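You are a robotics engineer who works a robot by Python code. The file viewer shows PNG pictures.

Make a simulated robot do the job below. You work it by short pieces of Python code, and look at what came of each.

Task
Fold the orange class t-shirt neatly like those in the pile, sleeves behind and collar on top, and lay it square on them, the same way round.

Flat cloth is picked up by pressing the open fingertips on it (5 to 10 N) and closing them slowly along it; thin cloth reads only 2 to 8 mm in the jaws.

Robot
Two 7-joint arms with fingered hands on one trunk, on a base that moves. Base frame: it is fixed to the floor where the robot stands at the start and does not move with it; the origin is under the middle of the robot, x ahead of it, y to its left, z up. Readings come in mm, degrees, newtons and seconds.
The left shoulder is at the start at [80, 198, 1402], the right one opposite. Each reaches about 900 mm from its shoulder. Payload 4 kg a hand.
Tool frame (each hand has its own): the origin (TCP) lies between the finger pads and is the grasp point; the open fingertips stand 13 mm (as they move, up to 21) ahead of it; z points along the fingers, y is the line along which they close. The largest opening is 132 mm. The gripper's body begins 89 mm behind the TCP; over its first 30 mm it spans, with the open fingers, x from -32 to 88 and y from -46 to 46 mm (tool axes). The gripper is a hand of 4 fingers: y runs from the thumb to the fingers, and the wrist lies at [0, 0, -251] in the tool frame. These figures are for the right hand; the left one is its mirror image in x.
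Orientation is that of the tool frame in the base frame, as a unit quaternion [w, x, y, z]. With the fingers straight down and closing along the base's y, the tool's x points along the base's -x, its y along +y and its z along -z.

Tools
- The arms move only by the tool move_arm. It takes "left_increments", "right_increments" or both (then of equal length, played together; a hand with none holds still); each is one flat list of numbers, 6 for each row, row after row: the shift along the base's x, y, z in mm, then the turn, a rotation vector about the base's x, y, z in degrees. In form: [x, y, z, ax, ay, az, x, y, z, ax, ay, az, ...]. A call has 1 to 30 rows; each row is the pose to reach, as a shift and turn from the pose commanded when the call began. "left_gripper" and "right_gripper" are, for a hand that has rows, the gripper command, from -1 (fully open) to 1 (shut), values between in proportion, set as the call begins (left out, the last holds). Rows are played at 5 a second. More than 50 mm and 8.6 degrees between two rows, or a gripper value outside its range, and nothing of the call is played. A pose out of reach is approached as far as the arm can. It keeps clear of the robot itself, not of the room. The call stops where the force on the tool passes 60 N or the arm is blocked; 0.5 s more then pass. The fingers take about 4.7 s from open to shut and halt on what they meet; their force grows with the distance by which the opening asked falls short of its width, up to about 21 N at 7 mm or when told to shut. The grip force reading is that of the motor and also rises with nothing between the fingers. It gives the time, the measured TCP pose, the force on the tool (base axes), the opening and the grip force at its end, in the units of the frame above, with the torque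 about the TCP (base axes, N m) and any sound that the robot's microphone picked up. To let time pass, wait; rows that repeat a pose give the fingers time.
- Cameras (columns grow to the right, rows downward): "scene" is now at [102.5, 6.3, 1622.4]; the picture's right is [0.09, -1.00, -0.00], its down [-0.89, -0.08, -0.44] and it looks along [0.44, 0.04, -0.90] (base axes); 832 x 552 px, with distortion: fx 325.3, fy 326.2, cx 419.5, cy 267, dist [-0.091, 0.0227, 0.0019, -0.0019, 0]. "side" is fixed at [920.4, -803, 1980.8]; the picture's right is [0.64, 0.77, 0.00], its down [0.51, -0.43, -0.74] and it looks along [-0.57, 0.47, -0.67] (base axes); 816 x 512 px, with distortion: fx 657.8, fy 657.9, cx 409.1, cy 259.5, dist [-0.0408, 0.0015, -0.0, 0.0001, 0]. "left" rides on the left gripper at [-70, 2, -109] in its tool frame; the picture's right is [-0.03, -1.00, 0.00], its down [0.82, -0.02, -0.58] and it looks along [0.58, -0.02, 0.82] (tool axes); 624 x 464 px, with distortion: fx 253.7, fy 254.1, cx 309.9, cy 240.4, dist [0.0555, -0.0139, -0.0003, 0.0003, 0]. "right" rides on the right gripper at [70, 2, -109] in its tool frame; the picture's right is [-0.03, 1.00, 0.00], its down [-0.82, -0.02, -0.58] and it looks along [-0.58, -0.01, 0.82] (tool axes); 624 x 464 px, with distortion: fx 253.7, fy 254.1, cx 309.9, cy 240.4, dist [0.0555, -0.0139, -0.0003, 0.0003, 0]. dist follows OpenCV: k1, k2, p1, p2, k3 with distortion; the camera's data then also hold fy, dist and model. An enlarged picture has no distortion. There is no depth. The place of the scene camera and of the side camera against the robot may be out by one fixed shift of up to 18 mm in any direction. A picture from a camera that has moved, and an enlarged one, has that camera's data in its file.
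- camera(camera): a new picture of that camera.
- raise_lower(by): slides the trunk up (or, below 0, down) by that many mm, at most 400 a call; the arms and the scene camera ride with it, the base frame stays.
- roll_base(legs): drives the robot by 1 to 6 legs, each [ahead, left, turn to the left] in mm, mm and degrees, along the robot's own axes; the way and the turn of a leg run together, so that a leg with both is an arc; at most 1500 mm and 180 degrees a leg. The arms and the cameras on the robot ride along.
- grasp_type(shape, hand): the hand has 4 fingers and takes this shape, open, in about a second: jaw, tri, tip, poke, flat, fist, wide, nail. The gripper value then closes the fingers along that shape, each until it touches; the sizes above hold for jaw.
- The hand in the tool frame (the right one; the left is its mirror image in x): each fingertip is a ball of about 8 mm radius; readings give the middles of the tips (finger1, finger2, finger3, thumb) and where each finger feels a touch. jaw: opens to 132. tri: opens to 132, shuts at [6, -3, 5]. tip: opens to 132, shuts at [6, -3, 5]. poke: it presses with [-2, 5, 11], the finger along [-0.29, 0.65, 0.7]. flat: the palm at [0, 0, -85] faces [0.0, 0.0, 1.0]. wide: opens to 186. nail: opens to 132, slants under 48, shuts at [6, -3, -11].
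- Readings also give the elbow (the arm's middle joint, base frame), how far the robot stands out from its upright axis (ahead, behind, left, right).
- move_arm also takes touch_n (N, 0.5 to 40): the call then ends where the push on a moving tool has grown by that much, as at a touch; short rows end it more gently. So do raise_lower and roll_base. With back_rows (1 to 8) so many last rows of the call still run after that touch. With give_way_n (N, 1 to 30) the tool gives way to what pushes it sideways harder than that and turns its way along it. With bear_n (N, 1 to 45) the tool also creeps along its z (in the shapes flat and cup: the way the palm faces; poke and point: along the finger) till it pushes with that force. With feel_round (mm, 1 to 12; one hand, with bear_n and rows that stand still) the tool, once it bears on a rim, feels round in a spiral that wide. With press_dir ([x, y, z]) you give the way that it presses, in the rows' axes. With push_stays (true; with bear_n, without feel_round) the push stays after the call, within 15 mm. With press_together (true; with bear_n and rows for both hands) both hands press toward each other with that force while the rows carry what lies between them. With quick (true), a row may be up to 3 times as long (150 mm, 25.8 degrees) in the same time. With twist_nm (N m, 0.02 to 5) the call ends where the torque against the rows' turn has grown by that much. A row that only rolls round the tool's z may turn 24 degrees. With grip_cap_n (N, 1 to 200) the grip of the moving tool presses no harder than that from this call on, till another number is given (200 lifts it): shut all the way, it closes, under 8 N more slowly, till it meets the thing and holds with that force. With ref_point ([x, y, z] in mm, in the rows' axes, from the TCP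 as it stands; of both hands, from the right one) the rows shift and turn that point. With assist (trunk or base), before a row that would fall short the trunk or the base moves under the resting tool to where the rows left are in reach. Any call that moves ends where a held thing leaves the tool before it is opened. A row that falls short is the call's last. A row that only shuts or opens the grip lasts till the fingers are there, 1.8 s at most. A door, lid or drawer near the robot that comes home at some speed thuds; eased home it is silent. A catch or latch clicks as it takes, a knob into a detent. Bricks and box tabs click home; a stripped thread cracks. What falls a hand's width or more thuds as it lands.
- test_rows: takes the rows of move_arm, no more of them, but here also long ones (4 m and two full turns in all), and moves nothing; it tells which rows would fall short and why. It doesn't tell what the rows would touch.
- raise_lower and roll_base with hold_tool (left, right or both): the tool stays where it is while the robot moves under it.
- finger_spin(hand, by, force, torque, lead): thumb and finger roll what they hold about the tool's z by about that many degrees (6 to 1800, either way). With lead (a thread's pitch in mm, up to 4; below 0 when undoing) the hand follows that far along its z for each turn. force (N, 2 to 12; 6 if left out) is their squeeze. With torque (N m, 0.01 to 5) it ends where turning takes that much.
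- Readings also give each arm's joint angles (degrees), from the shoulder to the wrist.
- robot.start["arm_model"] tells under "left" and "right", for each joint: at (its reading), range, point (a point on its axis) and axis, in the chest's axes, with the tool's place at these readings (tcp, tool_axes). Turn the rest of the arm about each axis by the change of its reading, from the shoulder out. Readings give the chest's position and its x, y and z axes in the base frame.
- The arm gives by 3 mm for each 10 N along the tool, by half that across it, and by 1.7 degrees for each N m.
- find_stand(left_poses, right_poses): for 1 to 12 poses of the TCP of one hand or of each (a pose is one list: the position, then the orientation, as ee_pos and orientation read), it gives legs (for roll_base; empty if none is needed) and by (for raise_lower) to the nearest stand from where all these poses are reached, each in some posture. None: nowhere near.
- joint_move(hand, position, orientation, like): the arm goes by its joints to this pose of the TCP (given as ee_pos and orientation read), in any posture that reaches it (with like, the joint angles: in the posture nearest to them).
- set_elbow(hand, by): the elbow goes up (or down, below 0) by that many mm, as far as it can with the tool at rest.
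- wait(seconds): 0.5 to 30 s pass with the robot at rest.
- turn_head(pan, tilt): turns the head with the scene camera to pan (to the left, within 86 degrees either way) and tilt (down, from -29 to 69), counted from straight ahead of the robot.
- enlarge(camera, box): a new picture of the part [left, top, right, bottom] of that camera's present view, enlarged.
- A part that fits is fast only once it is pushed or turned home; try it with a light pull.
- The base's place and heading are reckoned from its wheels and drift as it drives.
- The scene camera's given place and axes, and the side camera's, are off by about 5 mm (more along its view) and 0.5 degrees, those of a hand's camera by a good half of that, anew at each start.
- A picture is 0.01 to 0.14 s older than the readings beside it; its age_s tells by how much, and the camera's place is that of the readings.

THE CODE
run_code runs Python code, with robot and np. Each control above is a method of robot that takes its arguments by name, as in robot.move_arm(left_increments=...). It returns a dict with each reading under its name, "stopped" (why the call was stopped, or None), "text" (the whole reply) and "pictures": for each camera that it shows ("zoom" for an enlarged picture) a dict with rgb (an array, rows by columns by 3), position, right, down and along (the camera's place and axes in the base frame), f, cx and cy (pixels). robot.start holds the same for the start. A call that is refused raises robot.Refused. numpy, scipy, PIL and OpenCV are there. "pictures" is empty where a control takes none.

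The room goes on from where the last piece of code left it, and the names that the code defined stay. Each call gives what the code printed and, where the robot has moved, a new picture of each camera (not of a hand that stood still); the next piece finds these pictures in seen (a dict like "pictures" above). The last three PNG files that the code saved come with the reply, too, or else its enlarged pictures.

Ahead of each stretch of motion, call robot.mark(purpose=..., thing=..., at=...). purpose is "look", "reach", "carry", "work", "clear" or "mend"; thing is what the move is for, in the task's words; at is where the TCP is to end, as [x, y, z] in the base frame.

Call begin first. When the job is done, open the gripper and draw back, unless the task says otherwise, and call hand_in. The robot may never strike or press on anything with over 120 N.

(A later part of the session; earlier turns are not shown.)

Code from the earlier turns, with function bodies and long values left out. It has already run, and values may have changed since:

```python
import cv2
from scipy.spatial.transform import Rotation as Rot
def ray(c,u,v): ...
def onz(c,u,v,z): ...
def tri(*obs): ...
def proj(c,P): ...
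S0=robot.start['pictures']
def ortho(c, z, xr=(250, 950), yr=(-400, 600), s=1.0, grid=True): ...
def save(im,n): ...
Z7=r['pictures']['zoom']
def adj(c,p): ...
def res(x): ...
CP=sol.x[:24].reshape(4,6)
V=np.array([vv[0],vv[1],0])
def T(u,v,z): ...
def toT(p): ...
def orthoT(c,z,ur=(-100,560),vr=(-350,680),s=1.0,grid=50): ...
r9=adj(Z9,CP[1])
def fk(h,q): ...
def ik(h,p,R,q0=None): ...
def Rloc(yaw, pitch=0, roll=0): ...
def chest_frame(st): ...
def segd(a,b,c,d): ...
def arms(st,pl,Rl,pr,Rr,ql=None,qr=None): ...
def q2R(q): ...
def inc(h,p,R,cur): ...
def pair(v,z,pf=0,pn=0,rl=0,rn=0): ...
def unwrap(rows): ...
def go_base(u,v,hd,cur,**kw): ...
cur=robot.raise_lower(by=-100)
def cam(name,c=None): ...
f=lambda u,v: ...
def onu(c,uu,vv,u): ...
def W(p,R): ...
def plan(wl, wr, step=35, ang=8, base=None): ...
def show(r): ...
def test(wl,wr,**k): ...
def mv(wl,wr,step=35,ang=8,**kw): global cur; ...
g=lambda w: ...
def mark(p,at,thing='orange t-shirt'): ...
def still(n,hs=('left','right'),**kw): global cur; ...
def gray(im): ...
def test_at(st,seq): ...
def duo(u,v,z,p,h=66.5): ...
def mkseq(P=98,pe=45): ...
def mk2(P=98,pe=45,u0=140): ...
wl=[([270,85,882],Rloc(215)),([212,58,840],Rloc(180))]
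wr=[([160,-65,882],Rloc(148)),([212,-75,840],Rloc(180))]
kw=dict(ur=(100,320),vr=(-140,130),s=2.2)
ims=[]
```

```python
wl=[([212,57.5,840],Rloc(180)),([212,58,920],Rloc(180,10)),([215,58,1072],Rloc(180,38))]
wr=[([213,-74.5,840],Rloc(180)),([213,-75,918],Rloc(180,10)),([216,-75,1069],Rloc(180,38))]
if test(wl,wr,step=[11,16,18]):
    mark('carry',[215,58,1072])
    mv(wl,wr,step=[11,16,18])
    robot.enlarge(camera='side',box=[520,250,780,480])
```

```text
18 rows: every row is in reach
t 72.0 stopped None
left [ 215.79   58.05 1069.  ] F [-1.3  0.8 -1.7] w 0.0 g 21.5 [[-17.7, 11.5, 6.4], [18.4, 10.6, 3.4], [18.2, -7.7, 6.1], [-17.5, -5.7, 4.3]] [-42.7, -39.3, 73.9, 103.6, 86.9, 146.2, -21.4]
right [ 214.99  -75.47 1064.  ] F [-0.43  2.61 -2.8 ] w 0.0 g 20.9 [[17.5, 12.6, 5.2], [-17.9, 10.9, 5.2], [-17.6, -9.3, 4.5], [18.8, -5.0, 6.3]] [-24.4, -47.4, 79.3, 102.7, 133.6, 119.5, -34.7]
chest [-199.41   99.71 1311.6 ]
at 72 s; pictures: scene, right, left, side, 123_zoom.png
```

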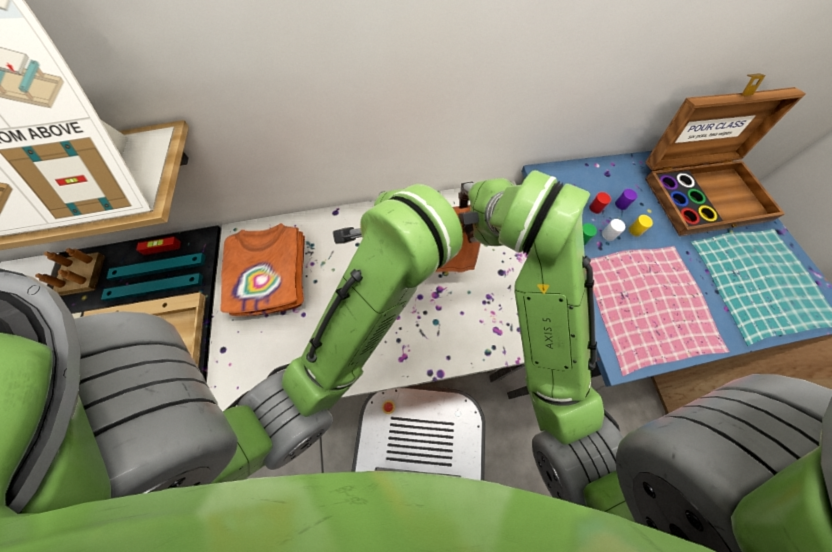

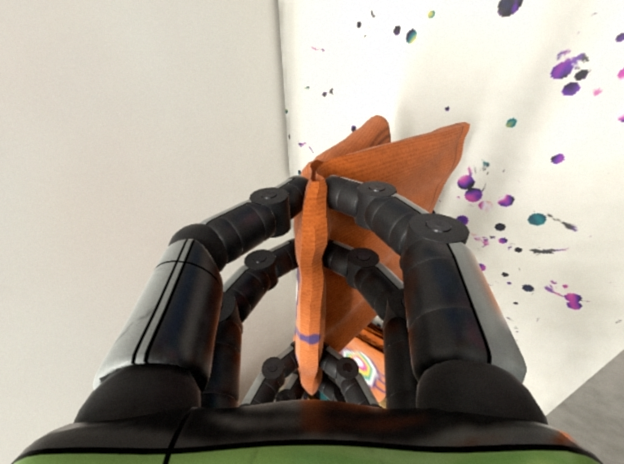

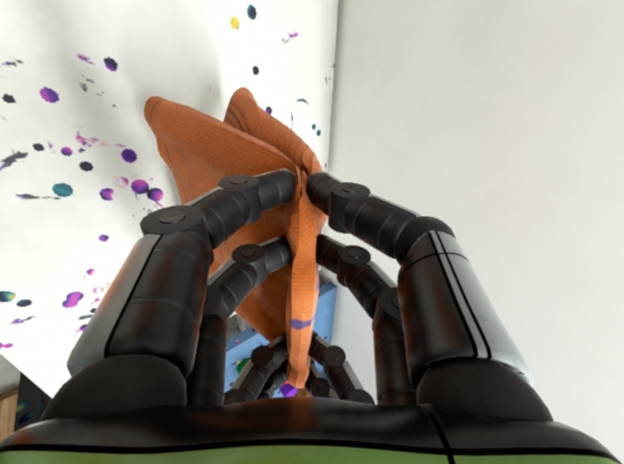

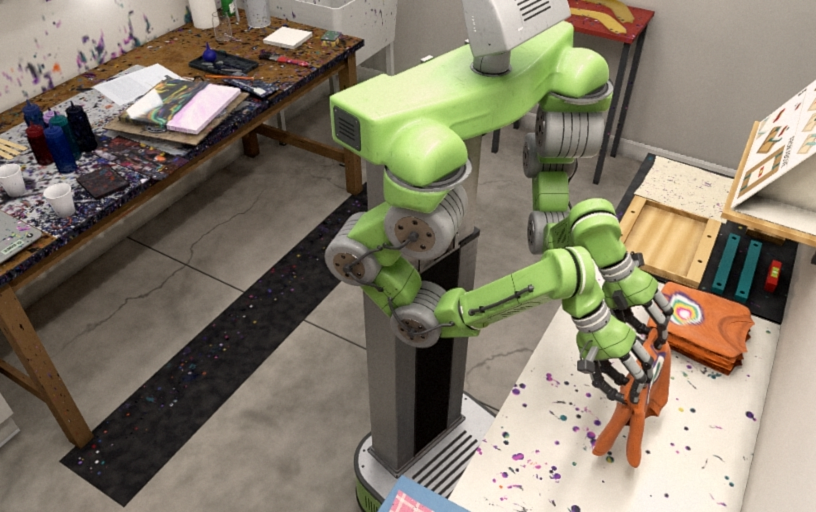

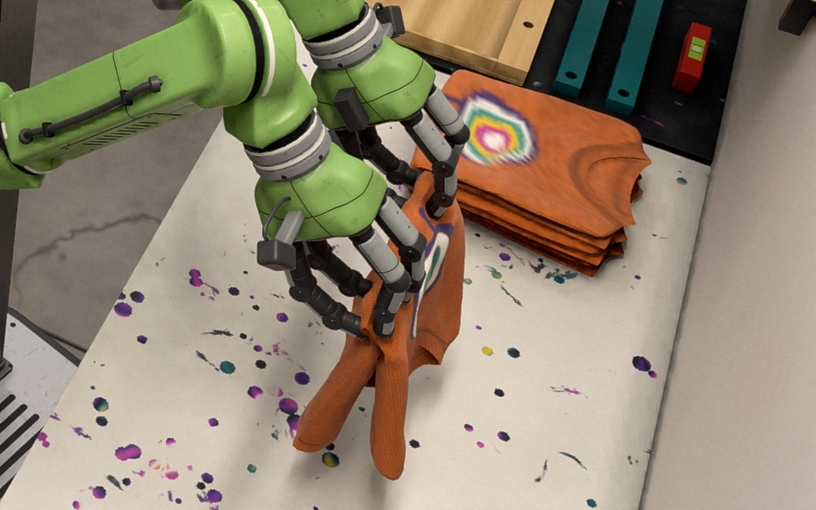

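```python
H1=robot.enlarge(camera='right',box=[280,90,500,250])['pictures']['zoom']
H2=robot.enlarge(camera='left',box=[120,70,340,230])['pictures']['zoom']
H3=robot.enlarge(camera='side',box=[570,340,700,480])['pictures']['zoom']
```

```text
at 75 s; pictures: 125_zoom.png, 126_zoom.png, 127_zoom.png
```

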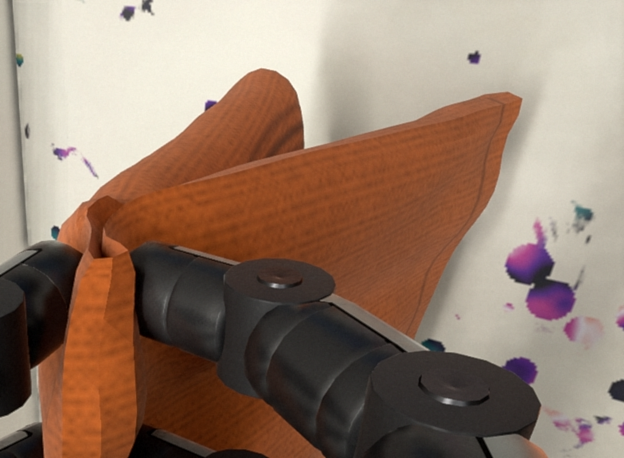

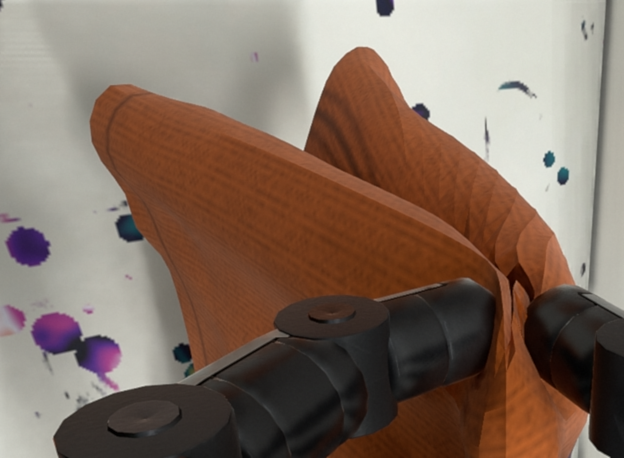

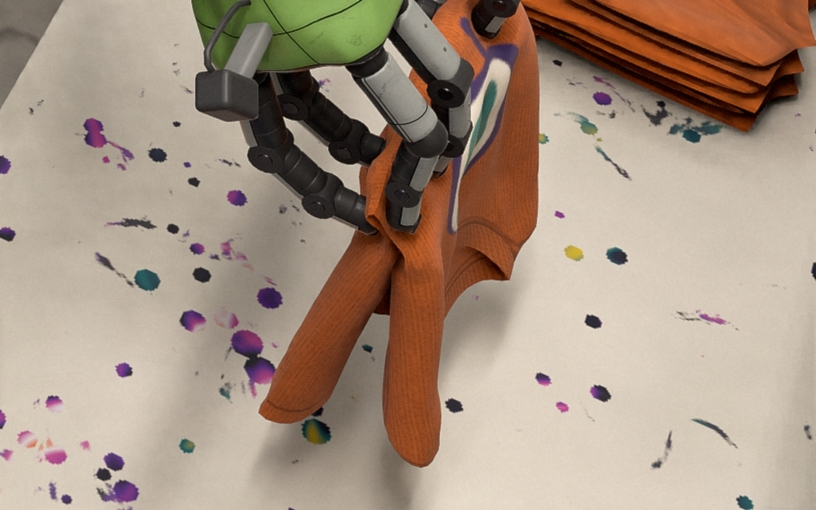

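```python
for nm,a,b in[('hem corner R',(518,100),(262,412)),('shoulder R',(262,70),(425,465))]:
    p,e=tri((H1,*a),(cam('side',H3),*b));print(nm,toT(p),e)
print('feet',toT(onz(r9,420,57,25)),toT(onz(r9,420,69,25)),toT(onz(r9,445,47,25)),toT(onz(r9,445,47,0)))
def base_clear(a,b,pts):
    th=b[2]-a[2];d=Rot.from_euler('z',-a[2]-th/2,degrees=True).apply([b[0]-a[0],b[1]-a[1],0])/np.sinc(np.radians(th)/2/np.pi)
    p=np.array([a[0],a[1],0.]);m=1e9
    for k in range(100):
        R=Rot.from_euler('z',a[2]+th*(k+.5)/100,degrees=True);p+=R.apply(d)/100
        for q in pts:
            l=np.abs(R.inv().apply(np.r_[q,0]-p)[:2])-145;m=min(m,np.linalg.norm(np.maximum(l,0))-95)
    return m
for b in[(-290,395,0),(-310,395,0),(-330,395,0)]:print(b,base_clear((-200,100,-15),b,[(10,470),(10,500),(0,540)]))
save(cv2.resize(S0['scene']['rgb'][300:420,180:380],None,fx=4,fy=4,interpolation=cv2.INTER_CUBIC),'a.png')
```

```text
hem corner R [194.44 -93.16 866.3 ] [0.5, 0.5]
shoulder R [275.76 -96.57 886.71] [2.3, 2.3]
feet [  0.13 482.68  25.  ] [ 26.   481.78  25.  ] [  1.96 541.03  25.  ] [  5.81 554.04   0.  ]
(-290, 395, 0) 16.188355592558125
(-310, 395, 0) 27.72620809199431
(-330, 395, 0) 38.46565887295199
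at 75 s; pictures: a.png
```

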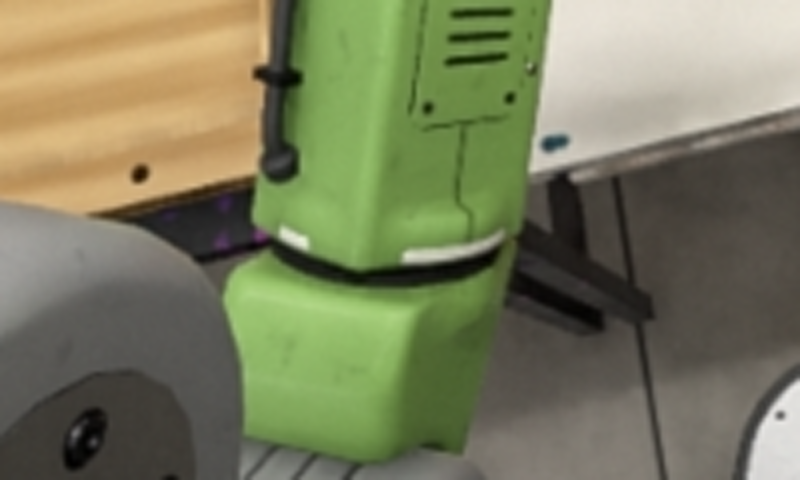

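```python
mark('carry',[110,461,1069])
cur=go_base(-320,395,0,cur);show(cur);print(cur['robot x, y, heading'])
CMD={h:(np.array(cur[h+'_ee_pos']),q2R(cur[h+'_orientation'])) for h in('left','right')}
```

```text
t 77.4 stopped None
left [  93.73  467.79 1069.1 ] F [-0.92 -0.19  0.8 ] w 0.0 g 20.9 [[-17.7, 11.5, 6.4], [18.4, 10.6, 3.4], [18.2, -7.7, 6.1], [-17.5, -5.7, 4.3]] [-42.8, -39.3, 73.8, 103.7, 86.9, 146.2, -21.4]
right [ 128.56  338.76 1064.1 ] F [-2.84  1.26 -1.5 ] w 0.0 g 20.4 [[17.5, 12.6, 5.2], [-17.9, 10.9, 5.2], [-17.6, -9.3, 4.5], [18.8, -5.0, 6.3]] [-24.3, -47.4, 79.3, 102.6, 133.7, 119.7, -34.7]
chest [-317.78  398.05 1311.7 ] 
[-17.0, 191.7, 20.1]
at 77 s; pictures: scene, right, left, side
```

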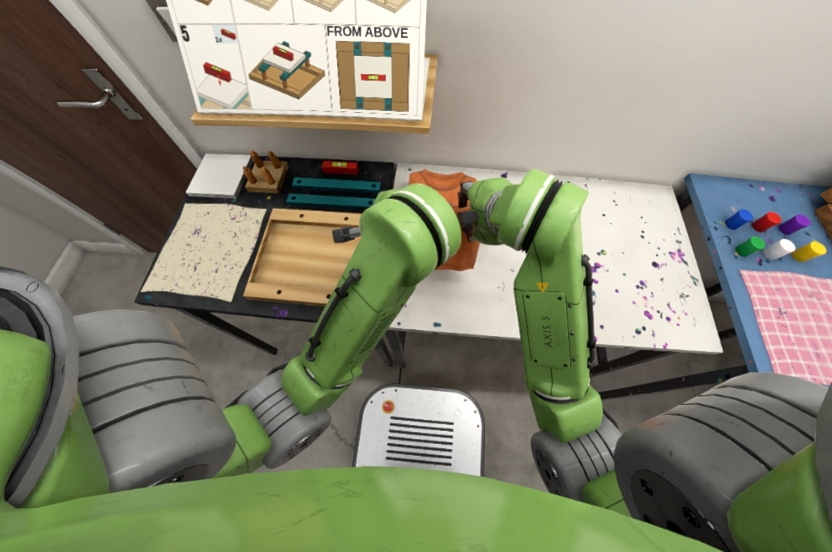

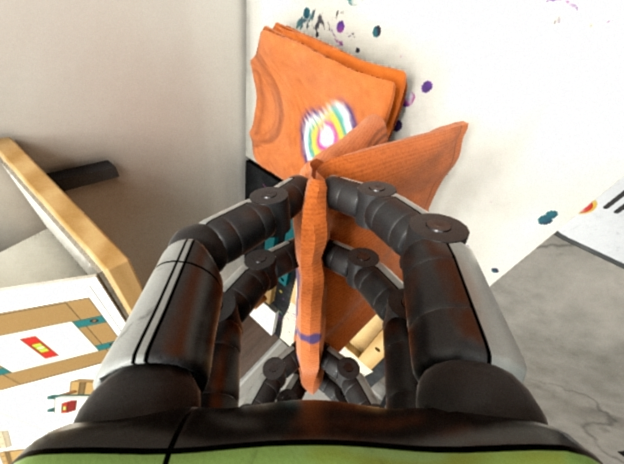

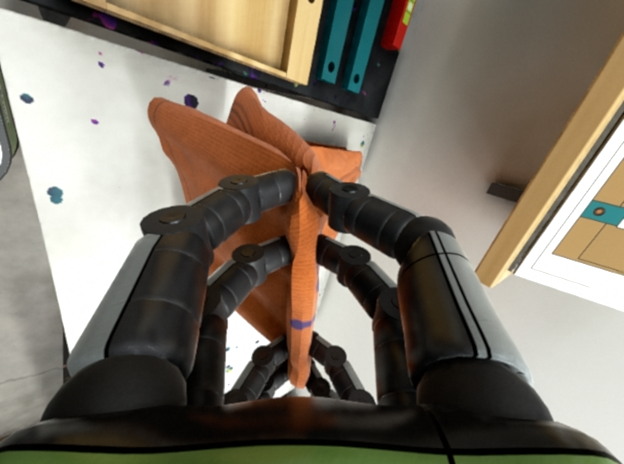

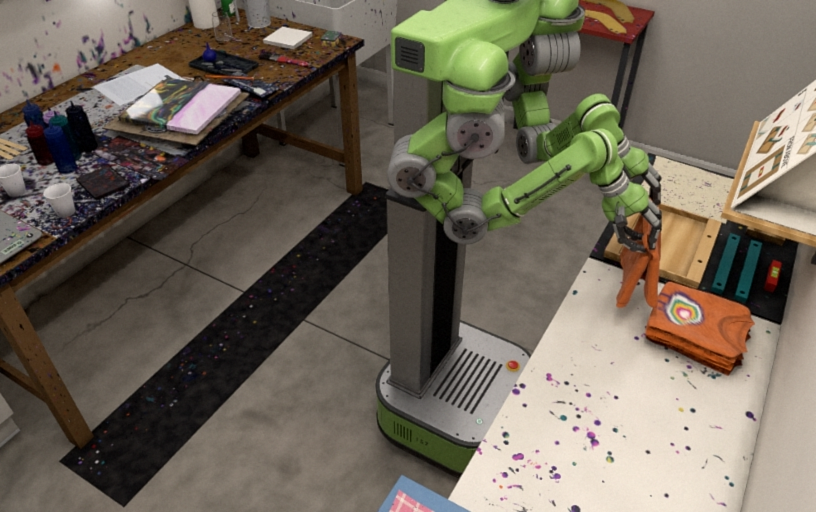

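```python
kw=dict(ur=(-40,490),vr=(200,560),s=1.3)
save(np.hstack([orthoT(seen['right'],798,**kw),orthoT(seen['left'],798,**kw),orthoT(cam('side'),798,**kw)]),'a.png')
kw=dict(ur=(150,450),vr=(270,530),s=2.2)
save(np.hstack([orthoT(seen['right'],850,**kw),orthoT(cam('side',Z7),850,**kw)]),'b.png')
```

```text
at 77 s; pictures: a.png, b.png
```

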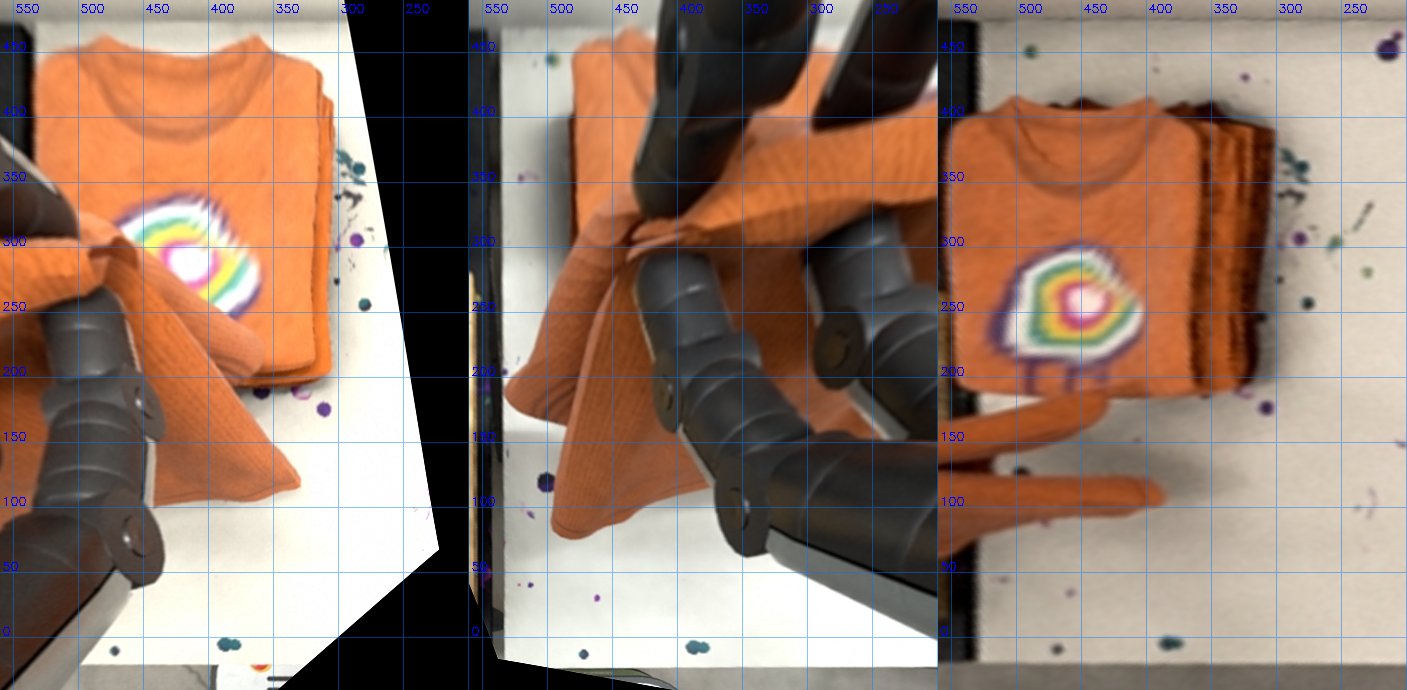

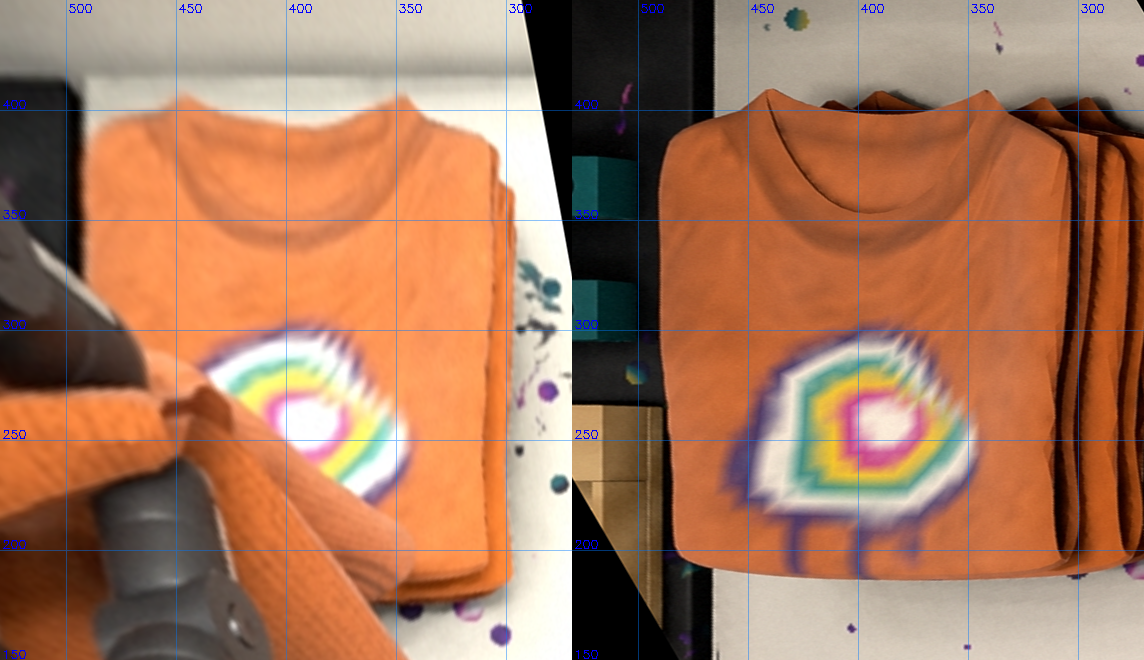

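```python
def D(u,z,p,v=398,yaw=0,h=66.5,dzl=2,dzr=0):
    c,s=np.cos(np.radians(yaw)),np.sin(np.radians(yaw));Rz=Rot.from_euler('z',yaw,degrees=True).as_matrix()
    return ([u-h*s,v+h*c,z+dzl],Rz@Rloc(180,p)),([u+h*s,v-h*c,z+dzr],Rz@Rloc(180,p))
def path(*ds): return [d[0] for d in ds],[d[1] for d in ds]
wl,wr=path(D(165,1070,58,400,7),D(222,1068,84))
wl2,wr2=path(D(300,1056,94),D(402,1048,98),D(350,1000,85),D(280,935,62),D(205,878,45))
if test(wl,wr,step=15,ang=4) and test(wl+wl2,wr+wr2,step=40):
    mark('carry',[222,464,1070])
    mv(wl,wr,step=15,ang=4)
```

```text
13 rows: every row is in reach
20 rows: every row is in reach
t 81.4 stopped None
left [ 222.27  463.6  1069.9 ] F [-1.23  1.3  -0.5 ] w 0.0 g 20.6 [[-18.0, 11.2, 4.9], [18.0, 9.3, 3.3], [17.7, -8.9, 5.6], [-17.5, -5.7, 4.3]] [-32.1, -26.0, 24.7, 118.0, 117.6, 52.7, 28.3]
right [ 222.58  331.06 1067.7 ] F [-2.36  0.55 -0.6 ] w 0.0 g 21.0 [[17.5, 12.6, 5.2], [-18.9, 9.0, 3.8], [-18.3, -10.5, 5.7], [18.8, -5.0, 6.3]] [-32.1, -32.3, 35.0, 111.1, 116.0, 50.0, 32.7]
chest [-317.14  397.17 1311.7 ]
at 81 s; pictures: scene, right, left, side
```

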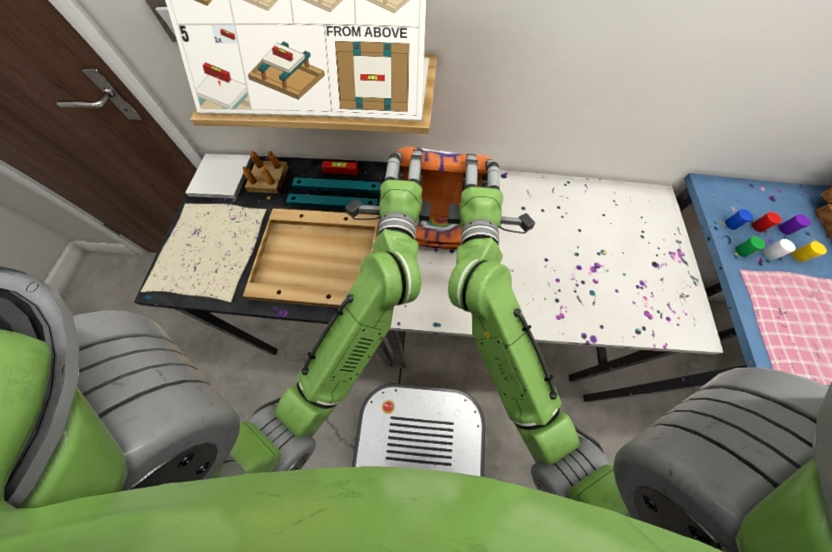

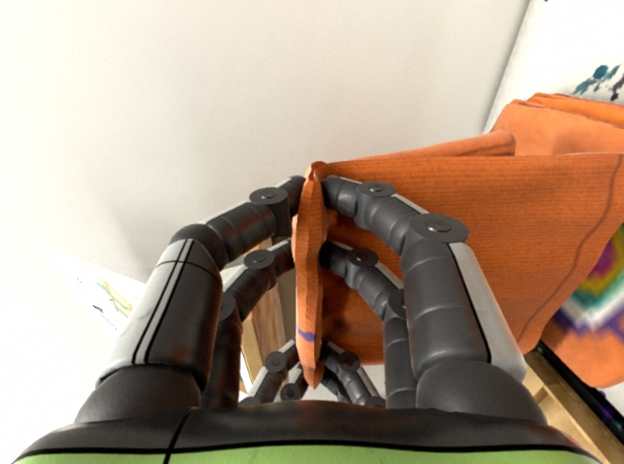

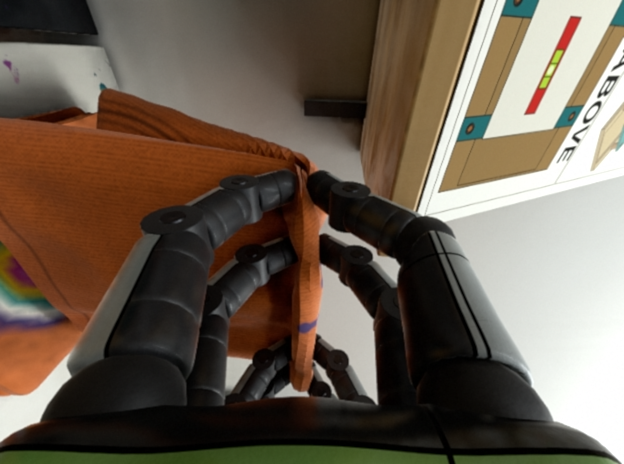

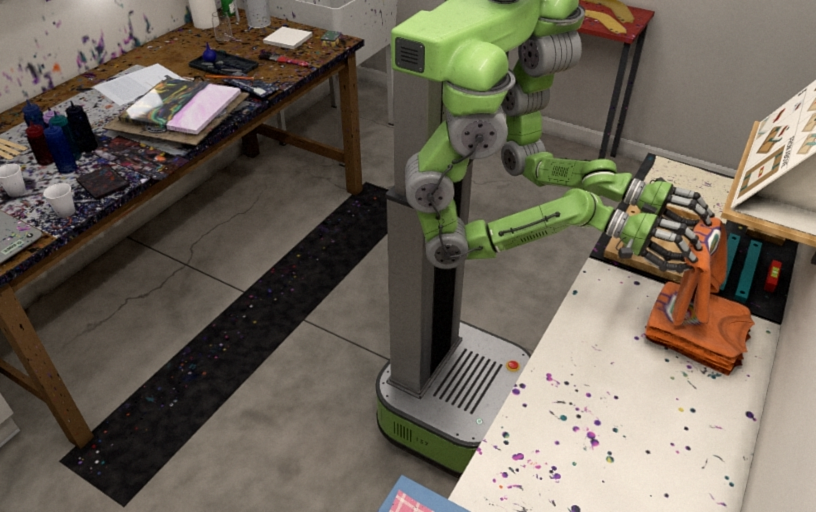

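```python
H3=robot.enlarge(camera='side',box=[630,180,790,380])['pictures']['zoom']
H1=robot.enlarge(camera='right',box=[440,90,624,230])['pictures']['zoom']
L=seen['left']
print('shelf front bottom edge',onu(L,392,204,252),onu(L,430,0,252),'back',onu(L,361,150,473),onu(L,378,20,473))
print('bracket bottom',onu(L,305,102,473),onu(L,305,116,455))
```

```text
shelf front bottom edge [ 252.    466.13 1114.13] [ 252.    550.9  1109.91] back [ 473.    435.51 1112.67] [ 473.    564.82 1111.19]
bracket bottom [ 473.    489.39 1035.76] [ 455.    476.84 1038.11]
at 83 s; pictures: 134_zoom.png, 135_zoom.png
```

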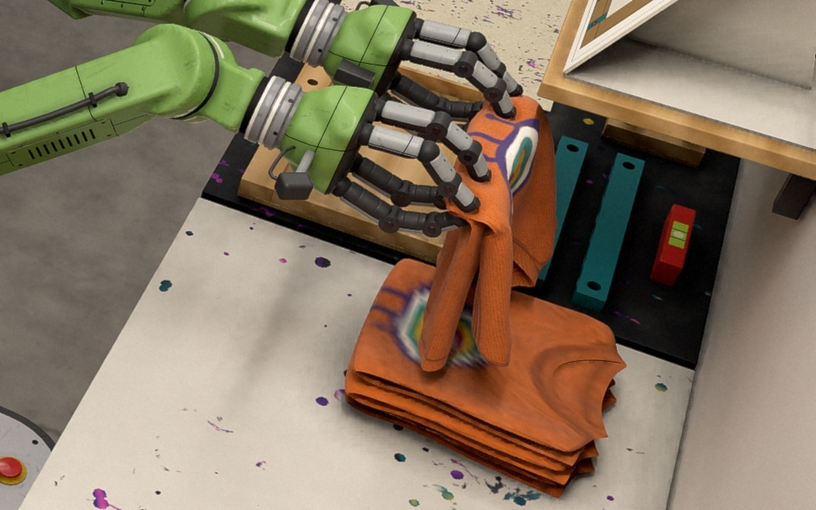

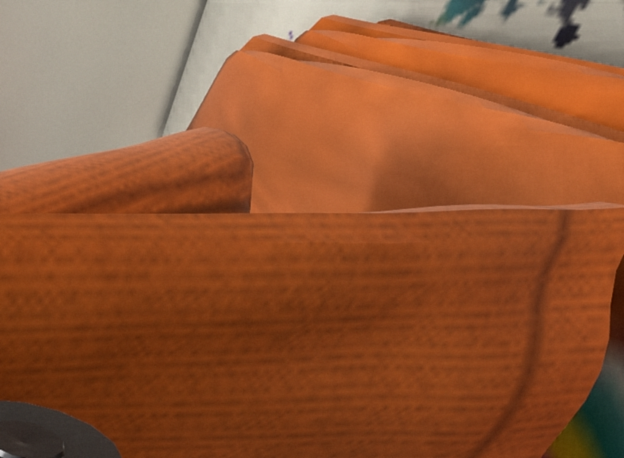

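```python
sdz=cam('side',H3)
for nm,a,b in[('hem corner R',(632,205),(426,370)),('shoulder R',(240,138),(500,365))]:
    p,e=tri((H1,*a),(sdz,*b));print(nm,toT(p),e)
def onv(c,uu,vv,v):
    o,d=ray(c,uu,vv);t=(v-toT(o)[1])/(d@V);return toT(o+t*d)
print('collar tip L',onv(sdz,533,286,455),'shoulder L',onv(L,100,93,490))
```

```text
hem corner R [251.13 314.3  874.75] [0.3, 0.3]
shoulder R [304.45 313.11 911.06] [1.0, 1.0]
collar tip L [311.9  455.   891.28] shoulder L [445.77 490.   791.21]
at 83 s; pictures: none, as the robot has not moved
```

```python
wl,wr=path(D(265,1056,91,dzl=0),D(362,1050,94,dzl=0))
if test(wl,wr,step=12,ang=3):
    mark('carry',[362,464,1050])
    mv(wl,wr,step=12,ang=3)
    H3=robot.enlarge(camera='side',box=[640,200,816,390])['pictures']['zoom']
```

```text
13 rows: every row is in reach
t 86.1 stopped None
left [ 363.    463.88 1049.1 ] F [-2.56  1.15 -0.4 ] w 0.0 g 20.7 [[-18.0, 11.2, 4.9], [18.0, 9.3, 3.3], [18.3, -9.8, 6.5], [-17.5, -5.7, 4.3]] [-20.7, -1.2, 13.7, 92.8, 110.0, 27.3, 52.4]
right [ 362.9   331.38 1049.6 ] F [-2.88  0.85 -2.4 ] w 0.0 g 21.1 [[17.5, 12.6, 5.2], [-18.9, 9.0, 3.8], [-18.3, -10.5, 5.7], [18.8, -5.0, 6.3]] [-20.9, -5.2, 22.0, 87.3, 107.2, 26.7, 55.8]
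chest [-315.25  397.11 1311.6 ]
at 86 s; pictures: scene, right, left, side, 138_zoom.png
```

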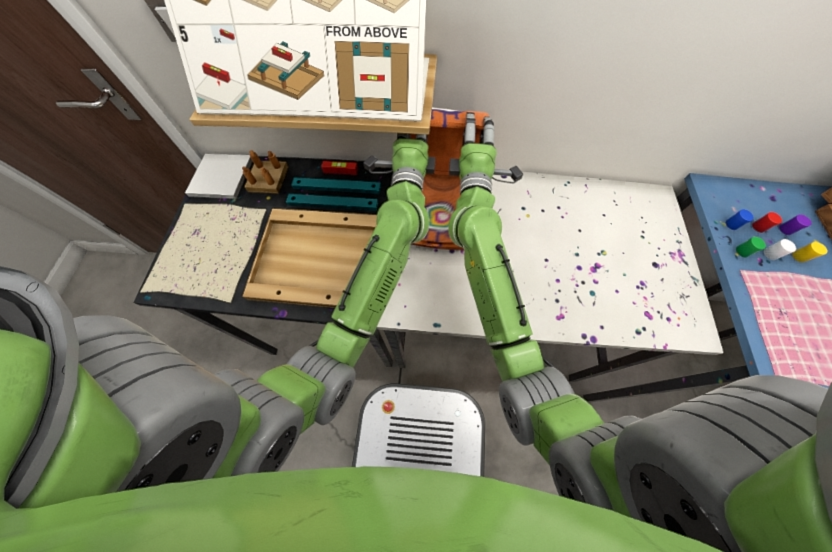

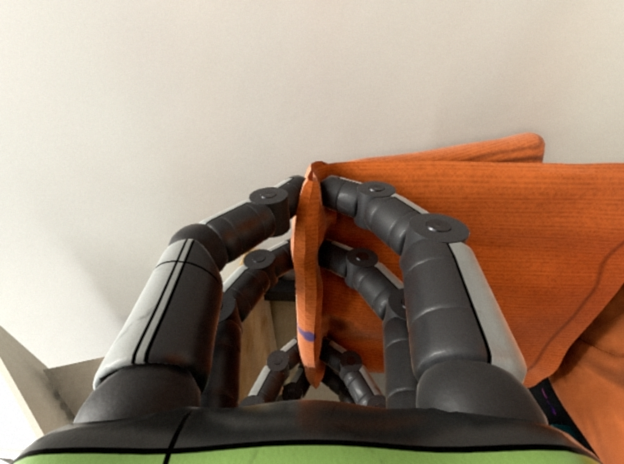

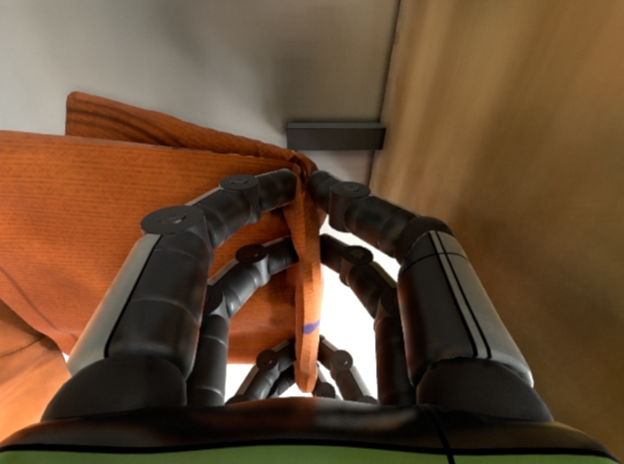

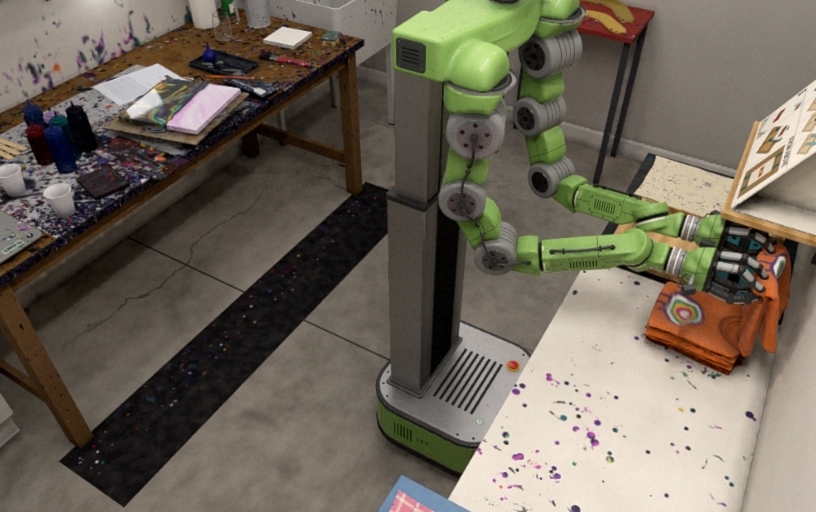

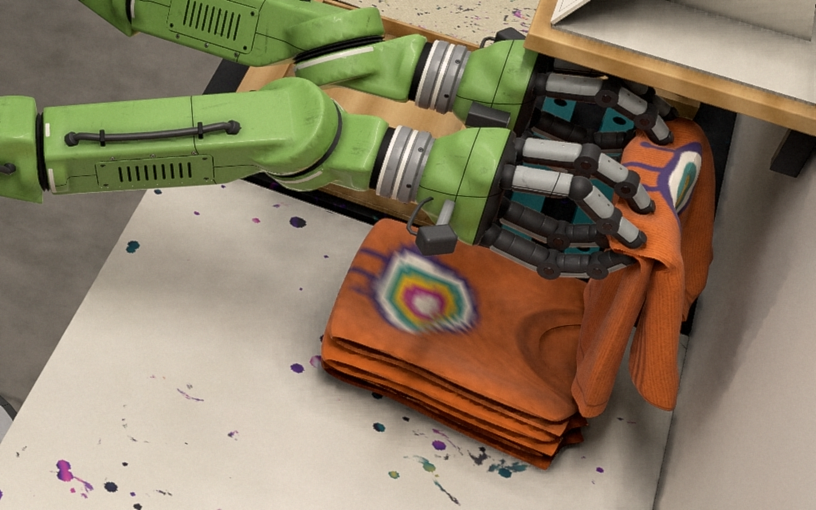

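```python
wl,wr=path(D(342,1036,90,dzl=0),D(285,968,77,dzl=0),D(238,906,65,dzl=0),D(212,877,58,dzl=0))
if test(wl,wr,step=12,ang=3):
    mark('carry',[212,464,877],thing='orange t-shirt onto the pile')
    mv(wl,wr,step=12,ang=3)
    H3=robot.enlarge(camera='side',box=[610,240,790,390])['pictures']['zoom']
    zp=robot.enlarge(camera='scene',box=[370,140,510,280])['pictures']['zoom']
```

```text
22 rows: every row is in reach
t 92.8 stopped None
left [211.65 463.99 881.1 ] F [-0.09  3.23  7.  ] w 0.0 g 20.9 [[-18.0, 11.2, 4.9], [18.0, 9.3, 3.3], [18.2, -8.4, 6.5], [-17.5, -5.7, 4.3]] [-29.0, -24.5, 23.5, 102.0, 131.8, 59.7, 21.8]
right [211.53 332.03 882.7 ] F [0.15 0.69 9.2 ] w 0.0 g 21.1 [[17.5, 12.6, 5.2], [-18.9, 9.0, 3.8], [-18.3, -9.6, 4.8], [19.3, -6.5, 6.1]] [-29.4, -30.6, 35.3, 94.4, 131.4, 58.0, 23.8]
chest [-318.35  397.08 1311.8 ]
at 93 s; pictures: scene, right, left, side, 142_zoom.png, 143_zoom.png
```

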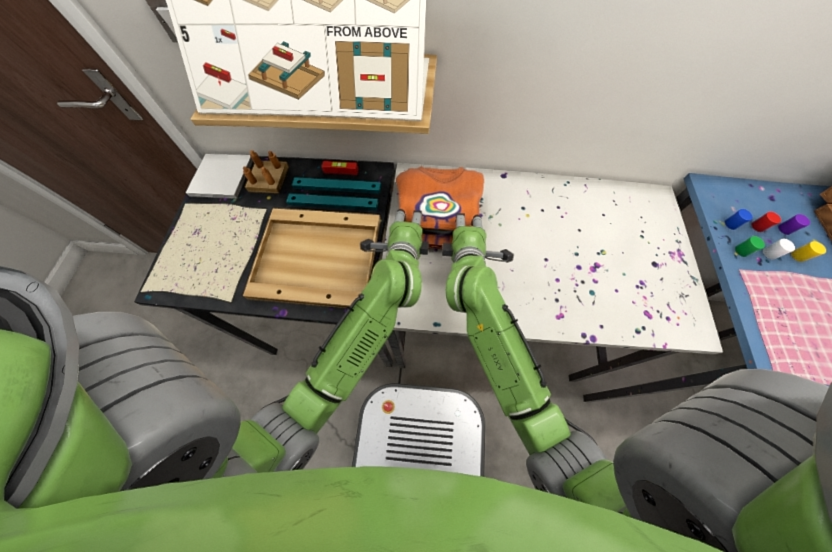

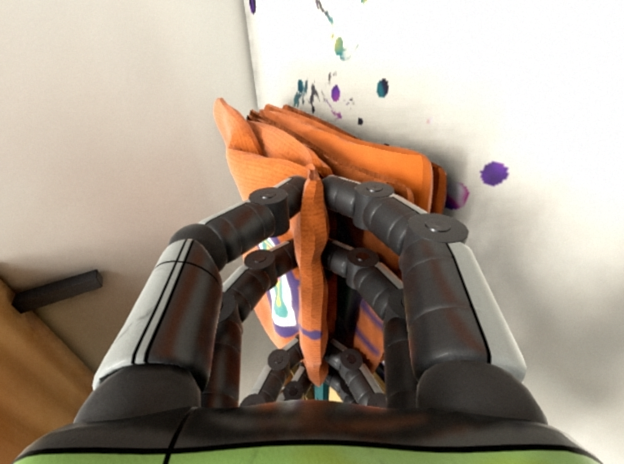

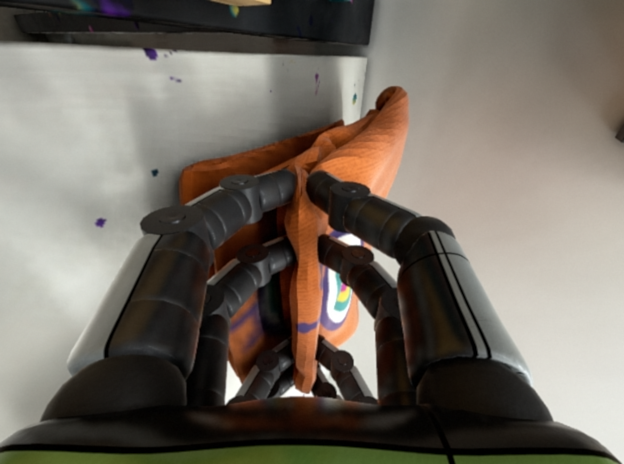

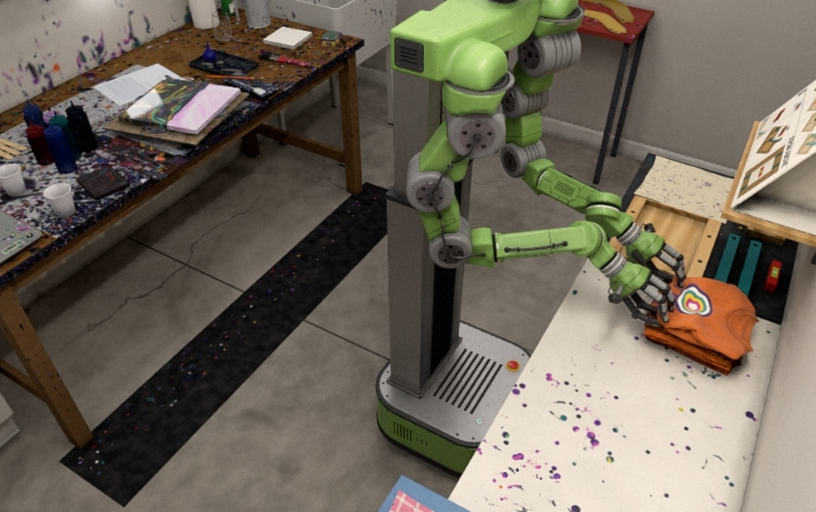

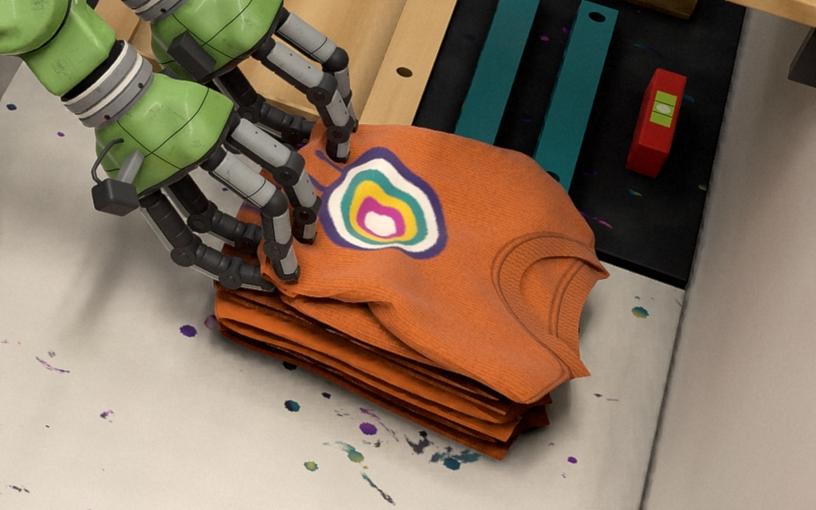

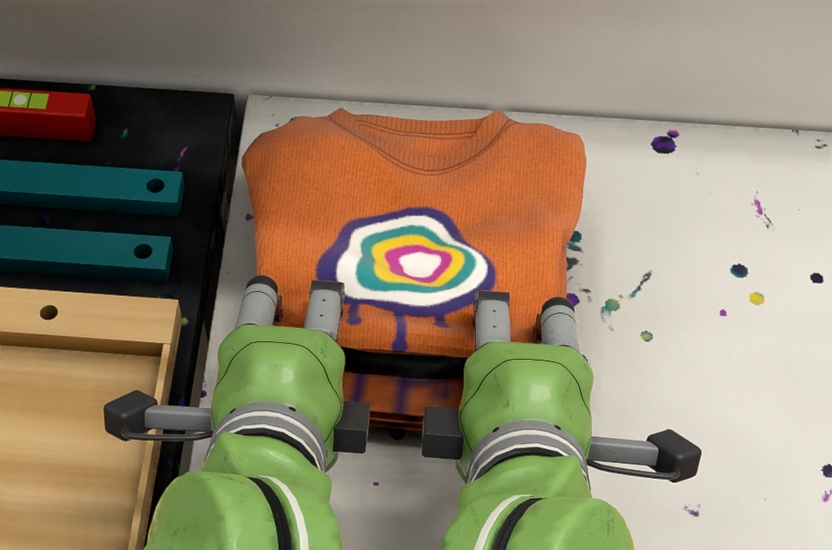

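```python
sdz=cam('side',H3)
def scn(c):
    # scene camera: its mounting error turns with the robot
    Rz=Rot.from_euler('z',cur['robot x, y, heading'][2]-0.2,degrees=True)
    c=adj(c,np.r_[Rz.apply(CP[3,:3]),Rz.apply(CP[3,3:])]);return c
scz=scn(zp)
for nm,a,b in[('collar tip R',(499,109),(588,376)),('collar tip L',(342,107),(609,274)),('print',(418,264),(380,224)),('shoulder R',(578,135),(533,402)),('neck',(420,171),(498,283)),('table spot',(757,298),(311,466)),('table spot2',(738,270),(292,405))]:
    p,e=tri((scz,*a),(sdz,*b));print(nm,toT(p),e)
kw=dict(ur=(150,450),vr=(260,540),s=2.2)
save(np.hstack([orthoT(scz,880,**kw),orthoT(sdz,880,**kw)]),'a.png')
save(robot.enlarge(camera='right',box=[190,80,460,280])['pictures']['zoom']['rgb'],'b.png')
save(robot.enlarge(camera='left',box=[160,70,430,270])['pictures']['zoom']['rgb'],'c.png')
```

```text
collar tip R [420.72 347.53 853.97] [1.8, 1.8]
collar tip L [418.68 457.9  848.52] [1.1, 1.1]
print [269.11 396.42 874.77] [0.8, 0.8]
shoulder R [391.68 294.16 865.23] [1.8, 1.8]
neck [353.75 398.66 860.37] [3.1, 3.1]
table spot [278.83 177.13 853.97] [0.6, 0.6]
table spot2 [262.82 196.45 888.47] [9.1, 9.1]
at 95 s; pictures: a.png, b.png, c.png
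```

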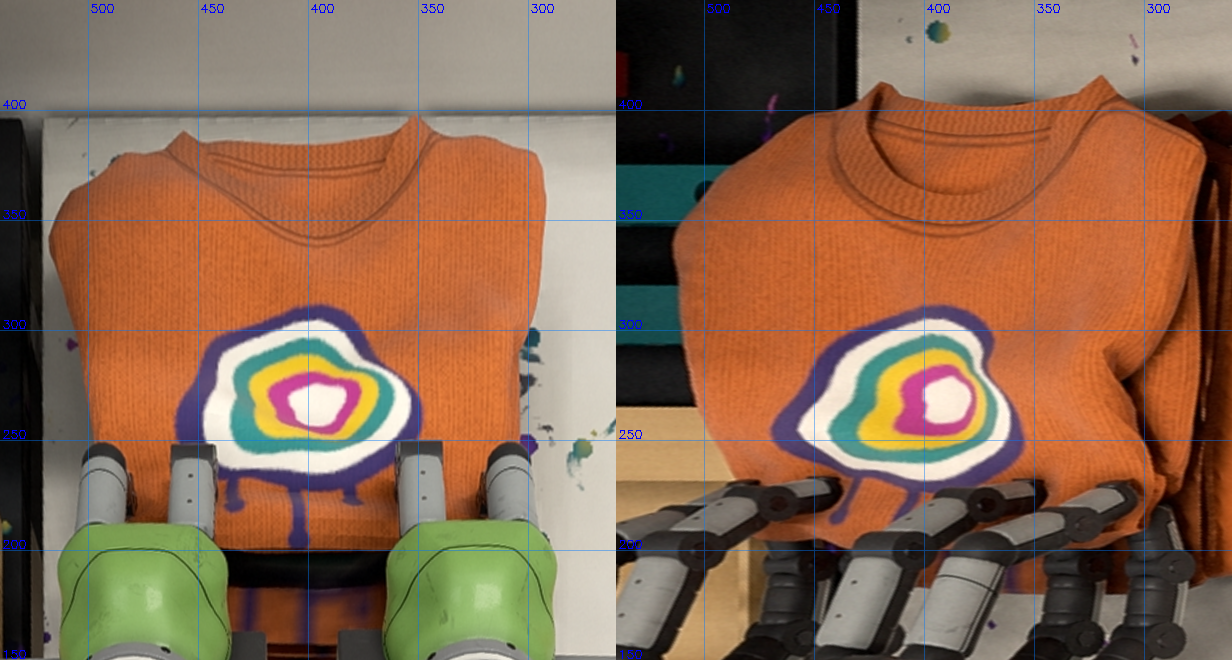

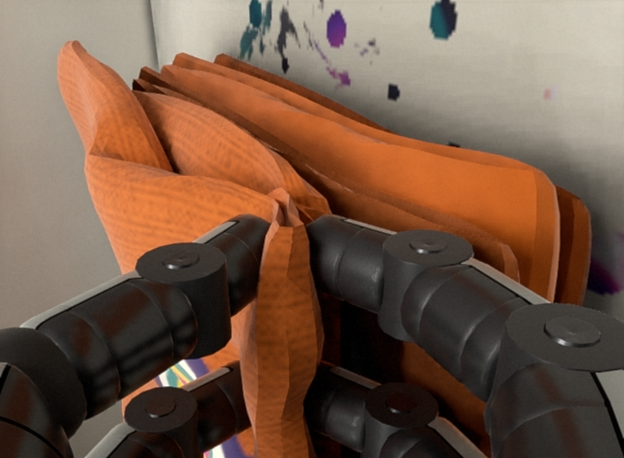

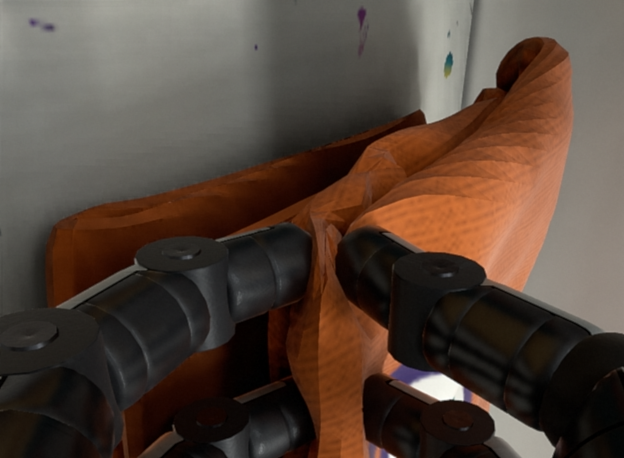

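```python
a,b=D(212,877,58,dzl=0);CMD={'left':W(*a),'right':W(*b)}
wl,wr=path(D(211,887,57,dzl=0),D(199,885,54,v=394,dzl=0))
mark('carry',[199,460,885],thing='orange t-shirt onto the pile')
mv(wl,wr,step=5,ang=3)
def measure():
    global scz,sdz
    sdz=cam('side',robot.enlarge(camera='side',box=[610,240,790,390])['pictures']['zoom'])
    scz=scn(robot.enlarge(camera='scene',box=[370,140,510,280])['pictures']['zoom'])
    kw=dict(ur=(150,450),vr=(260,540),s=2.2)
    save(sdz['rgb'],'s1.png');save(scz['rgb'],'s2.png')
    save(np.hstack([orthoT(scz,868,**kw),orthoT(sdz,868,**kw)]),'a.png')
measure()
```

```text
t 97.3 stopped None
left [199.16 460.16 884.  ] F [-0.42  0.9   0.1 ] w 0.0 g 20.8 [[-17.7, 10.6, 6.2], [17.9, 9.8, 3.9], [18.2, -8.4, 6.5], [-17.5, -5.7, 4.3]] [-30.0, -25.7, 26.3, 103.6, 132.7, 67.6, 16.5]
right [198.97 327.7  885.7 ] F [-2.48  0.49  0.7 ] w 0.0 g 21.2 [[17.5, 12.6, 5.2], [-17.1, 9.6, 5.6], [-18.3, -9.6, 4.8], [18.8, -4.4, 6.4]] [-28.6, -33.1, 38.1, 96.6, 134.6, 63.7, 17.7]
chest [-317.36  397.15 1311.7 ]
at 97 s; pictures: scene, right, left, side, s1.png, s2.png, a.png
```

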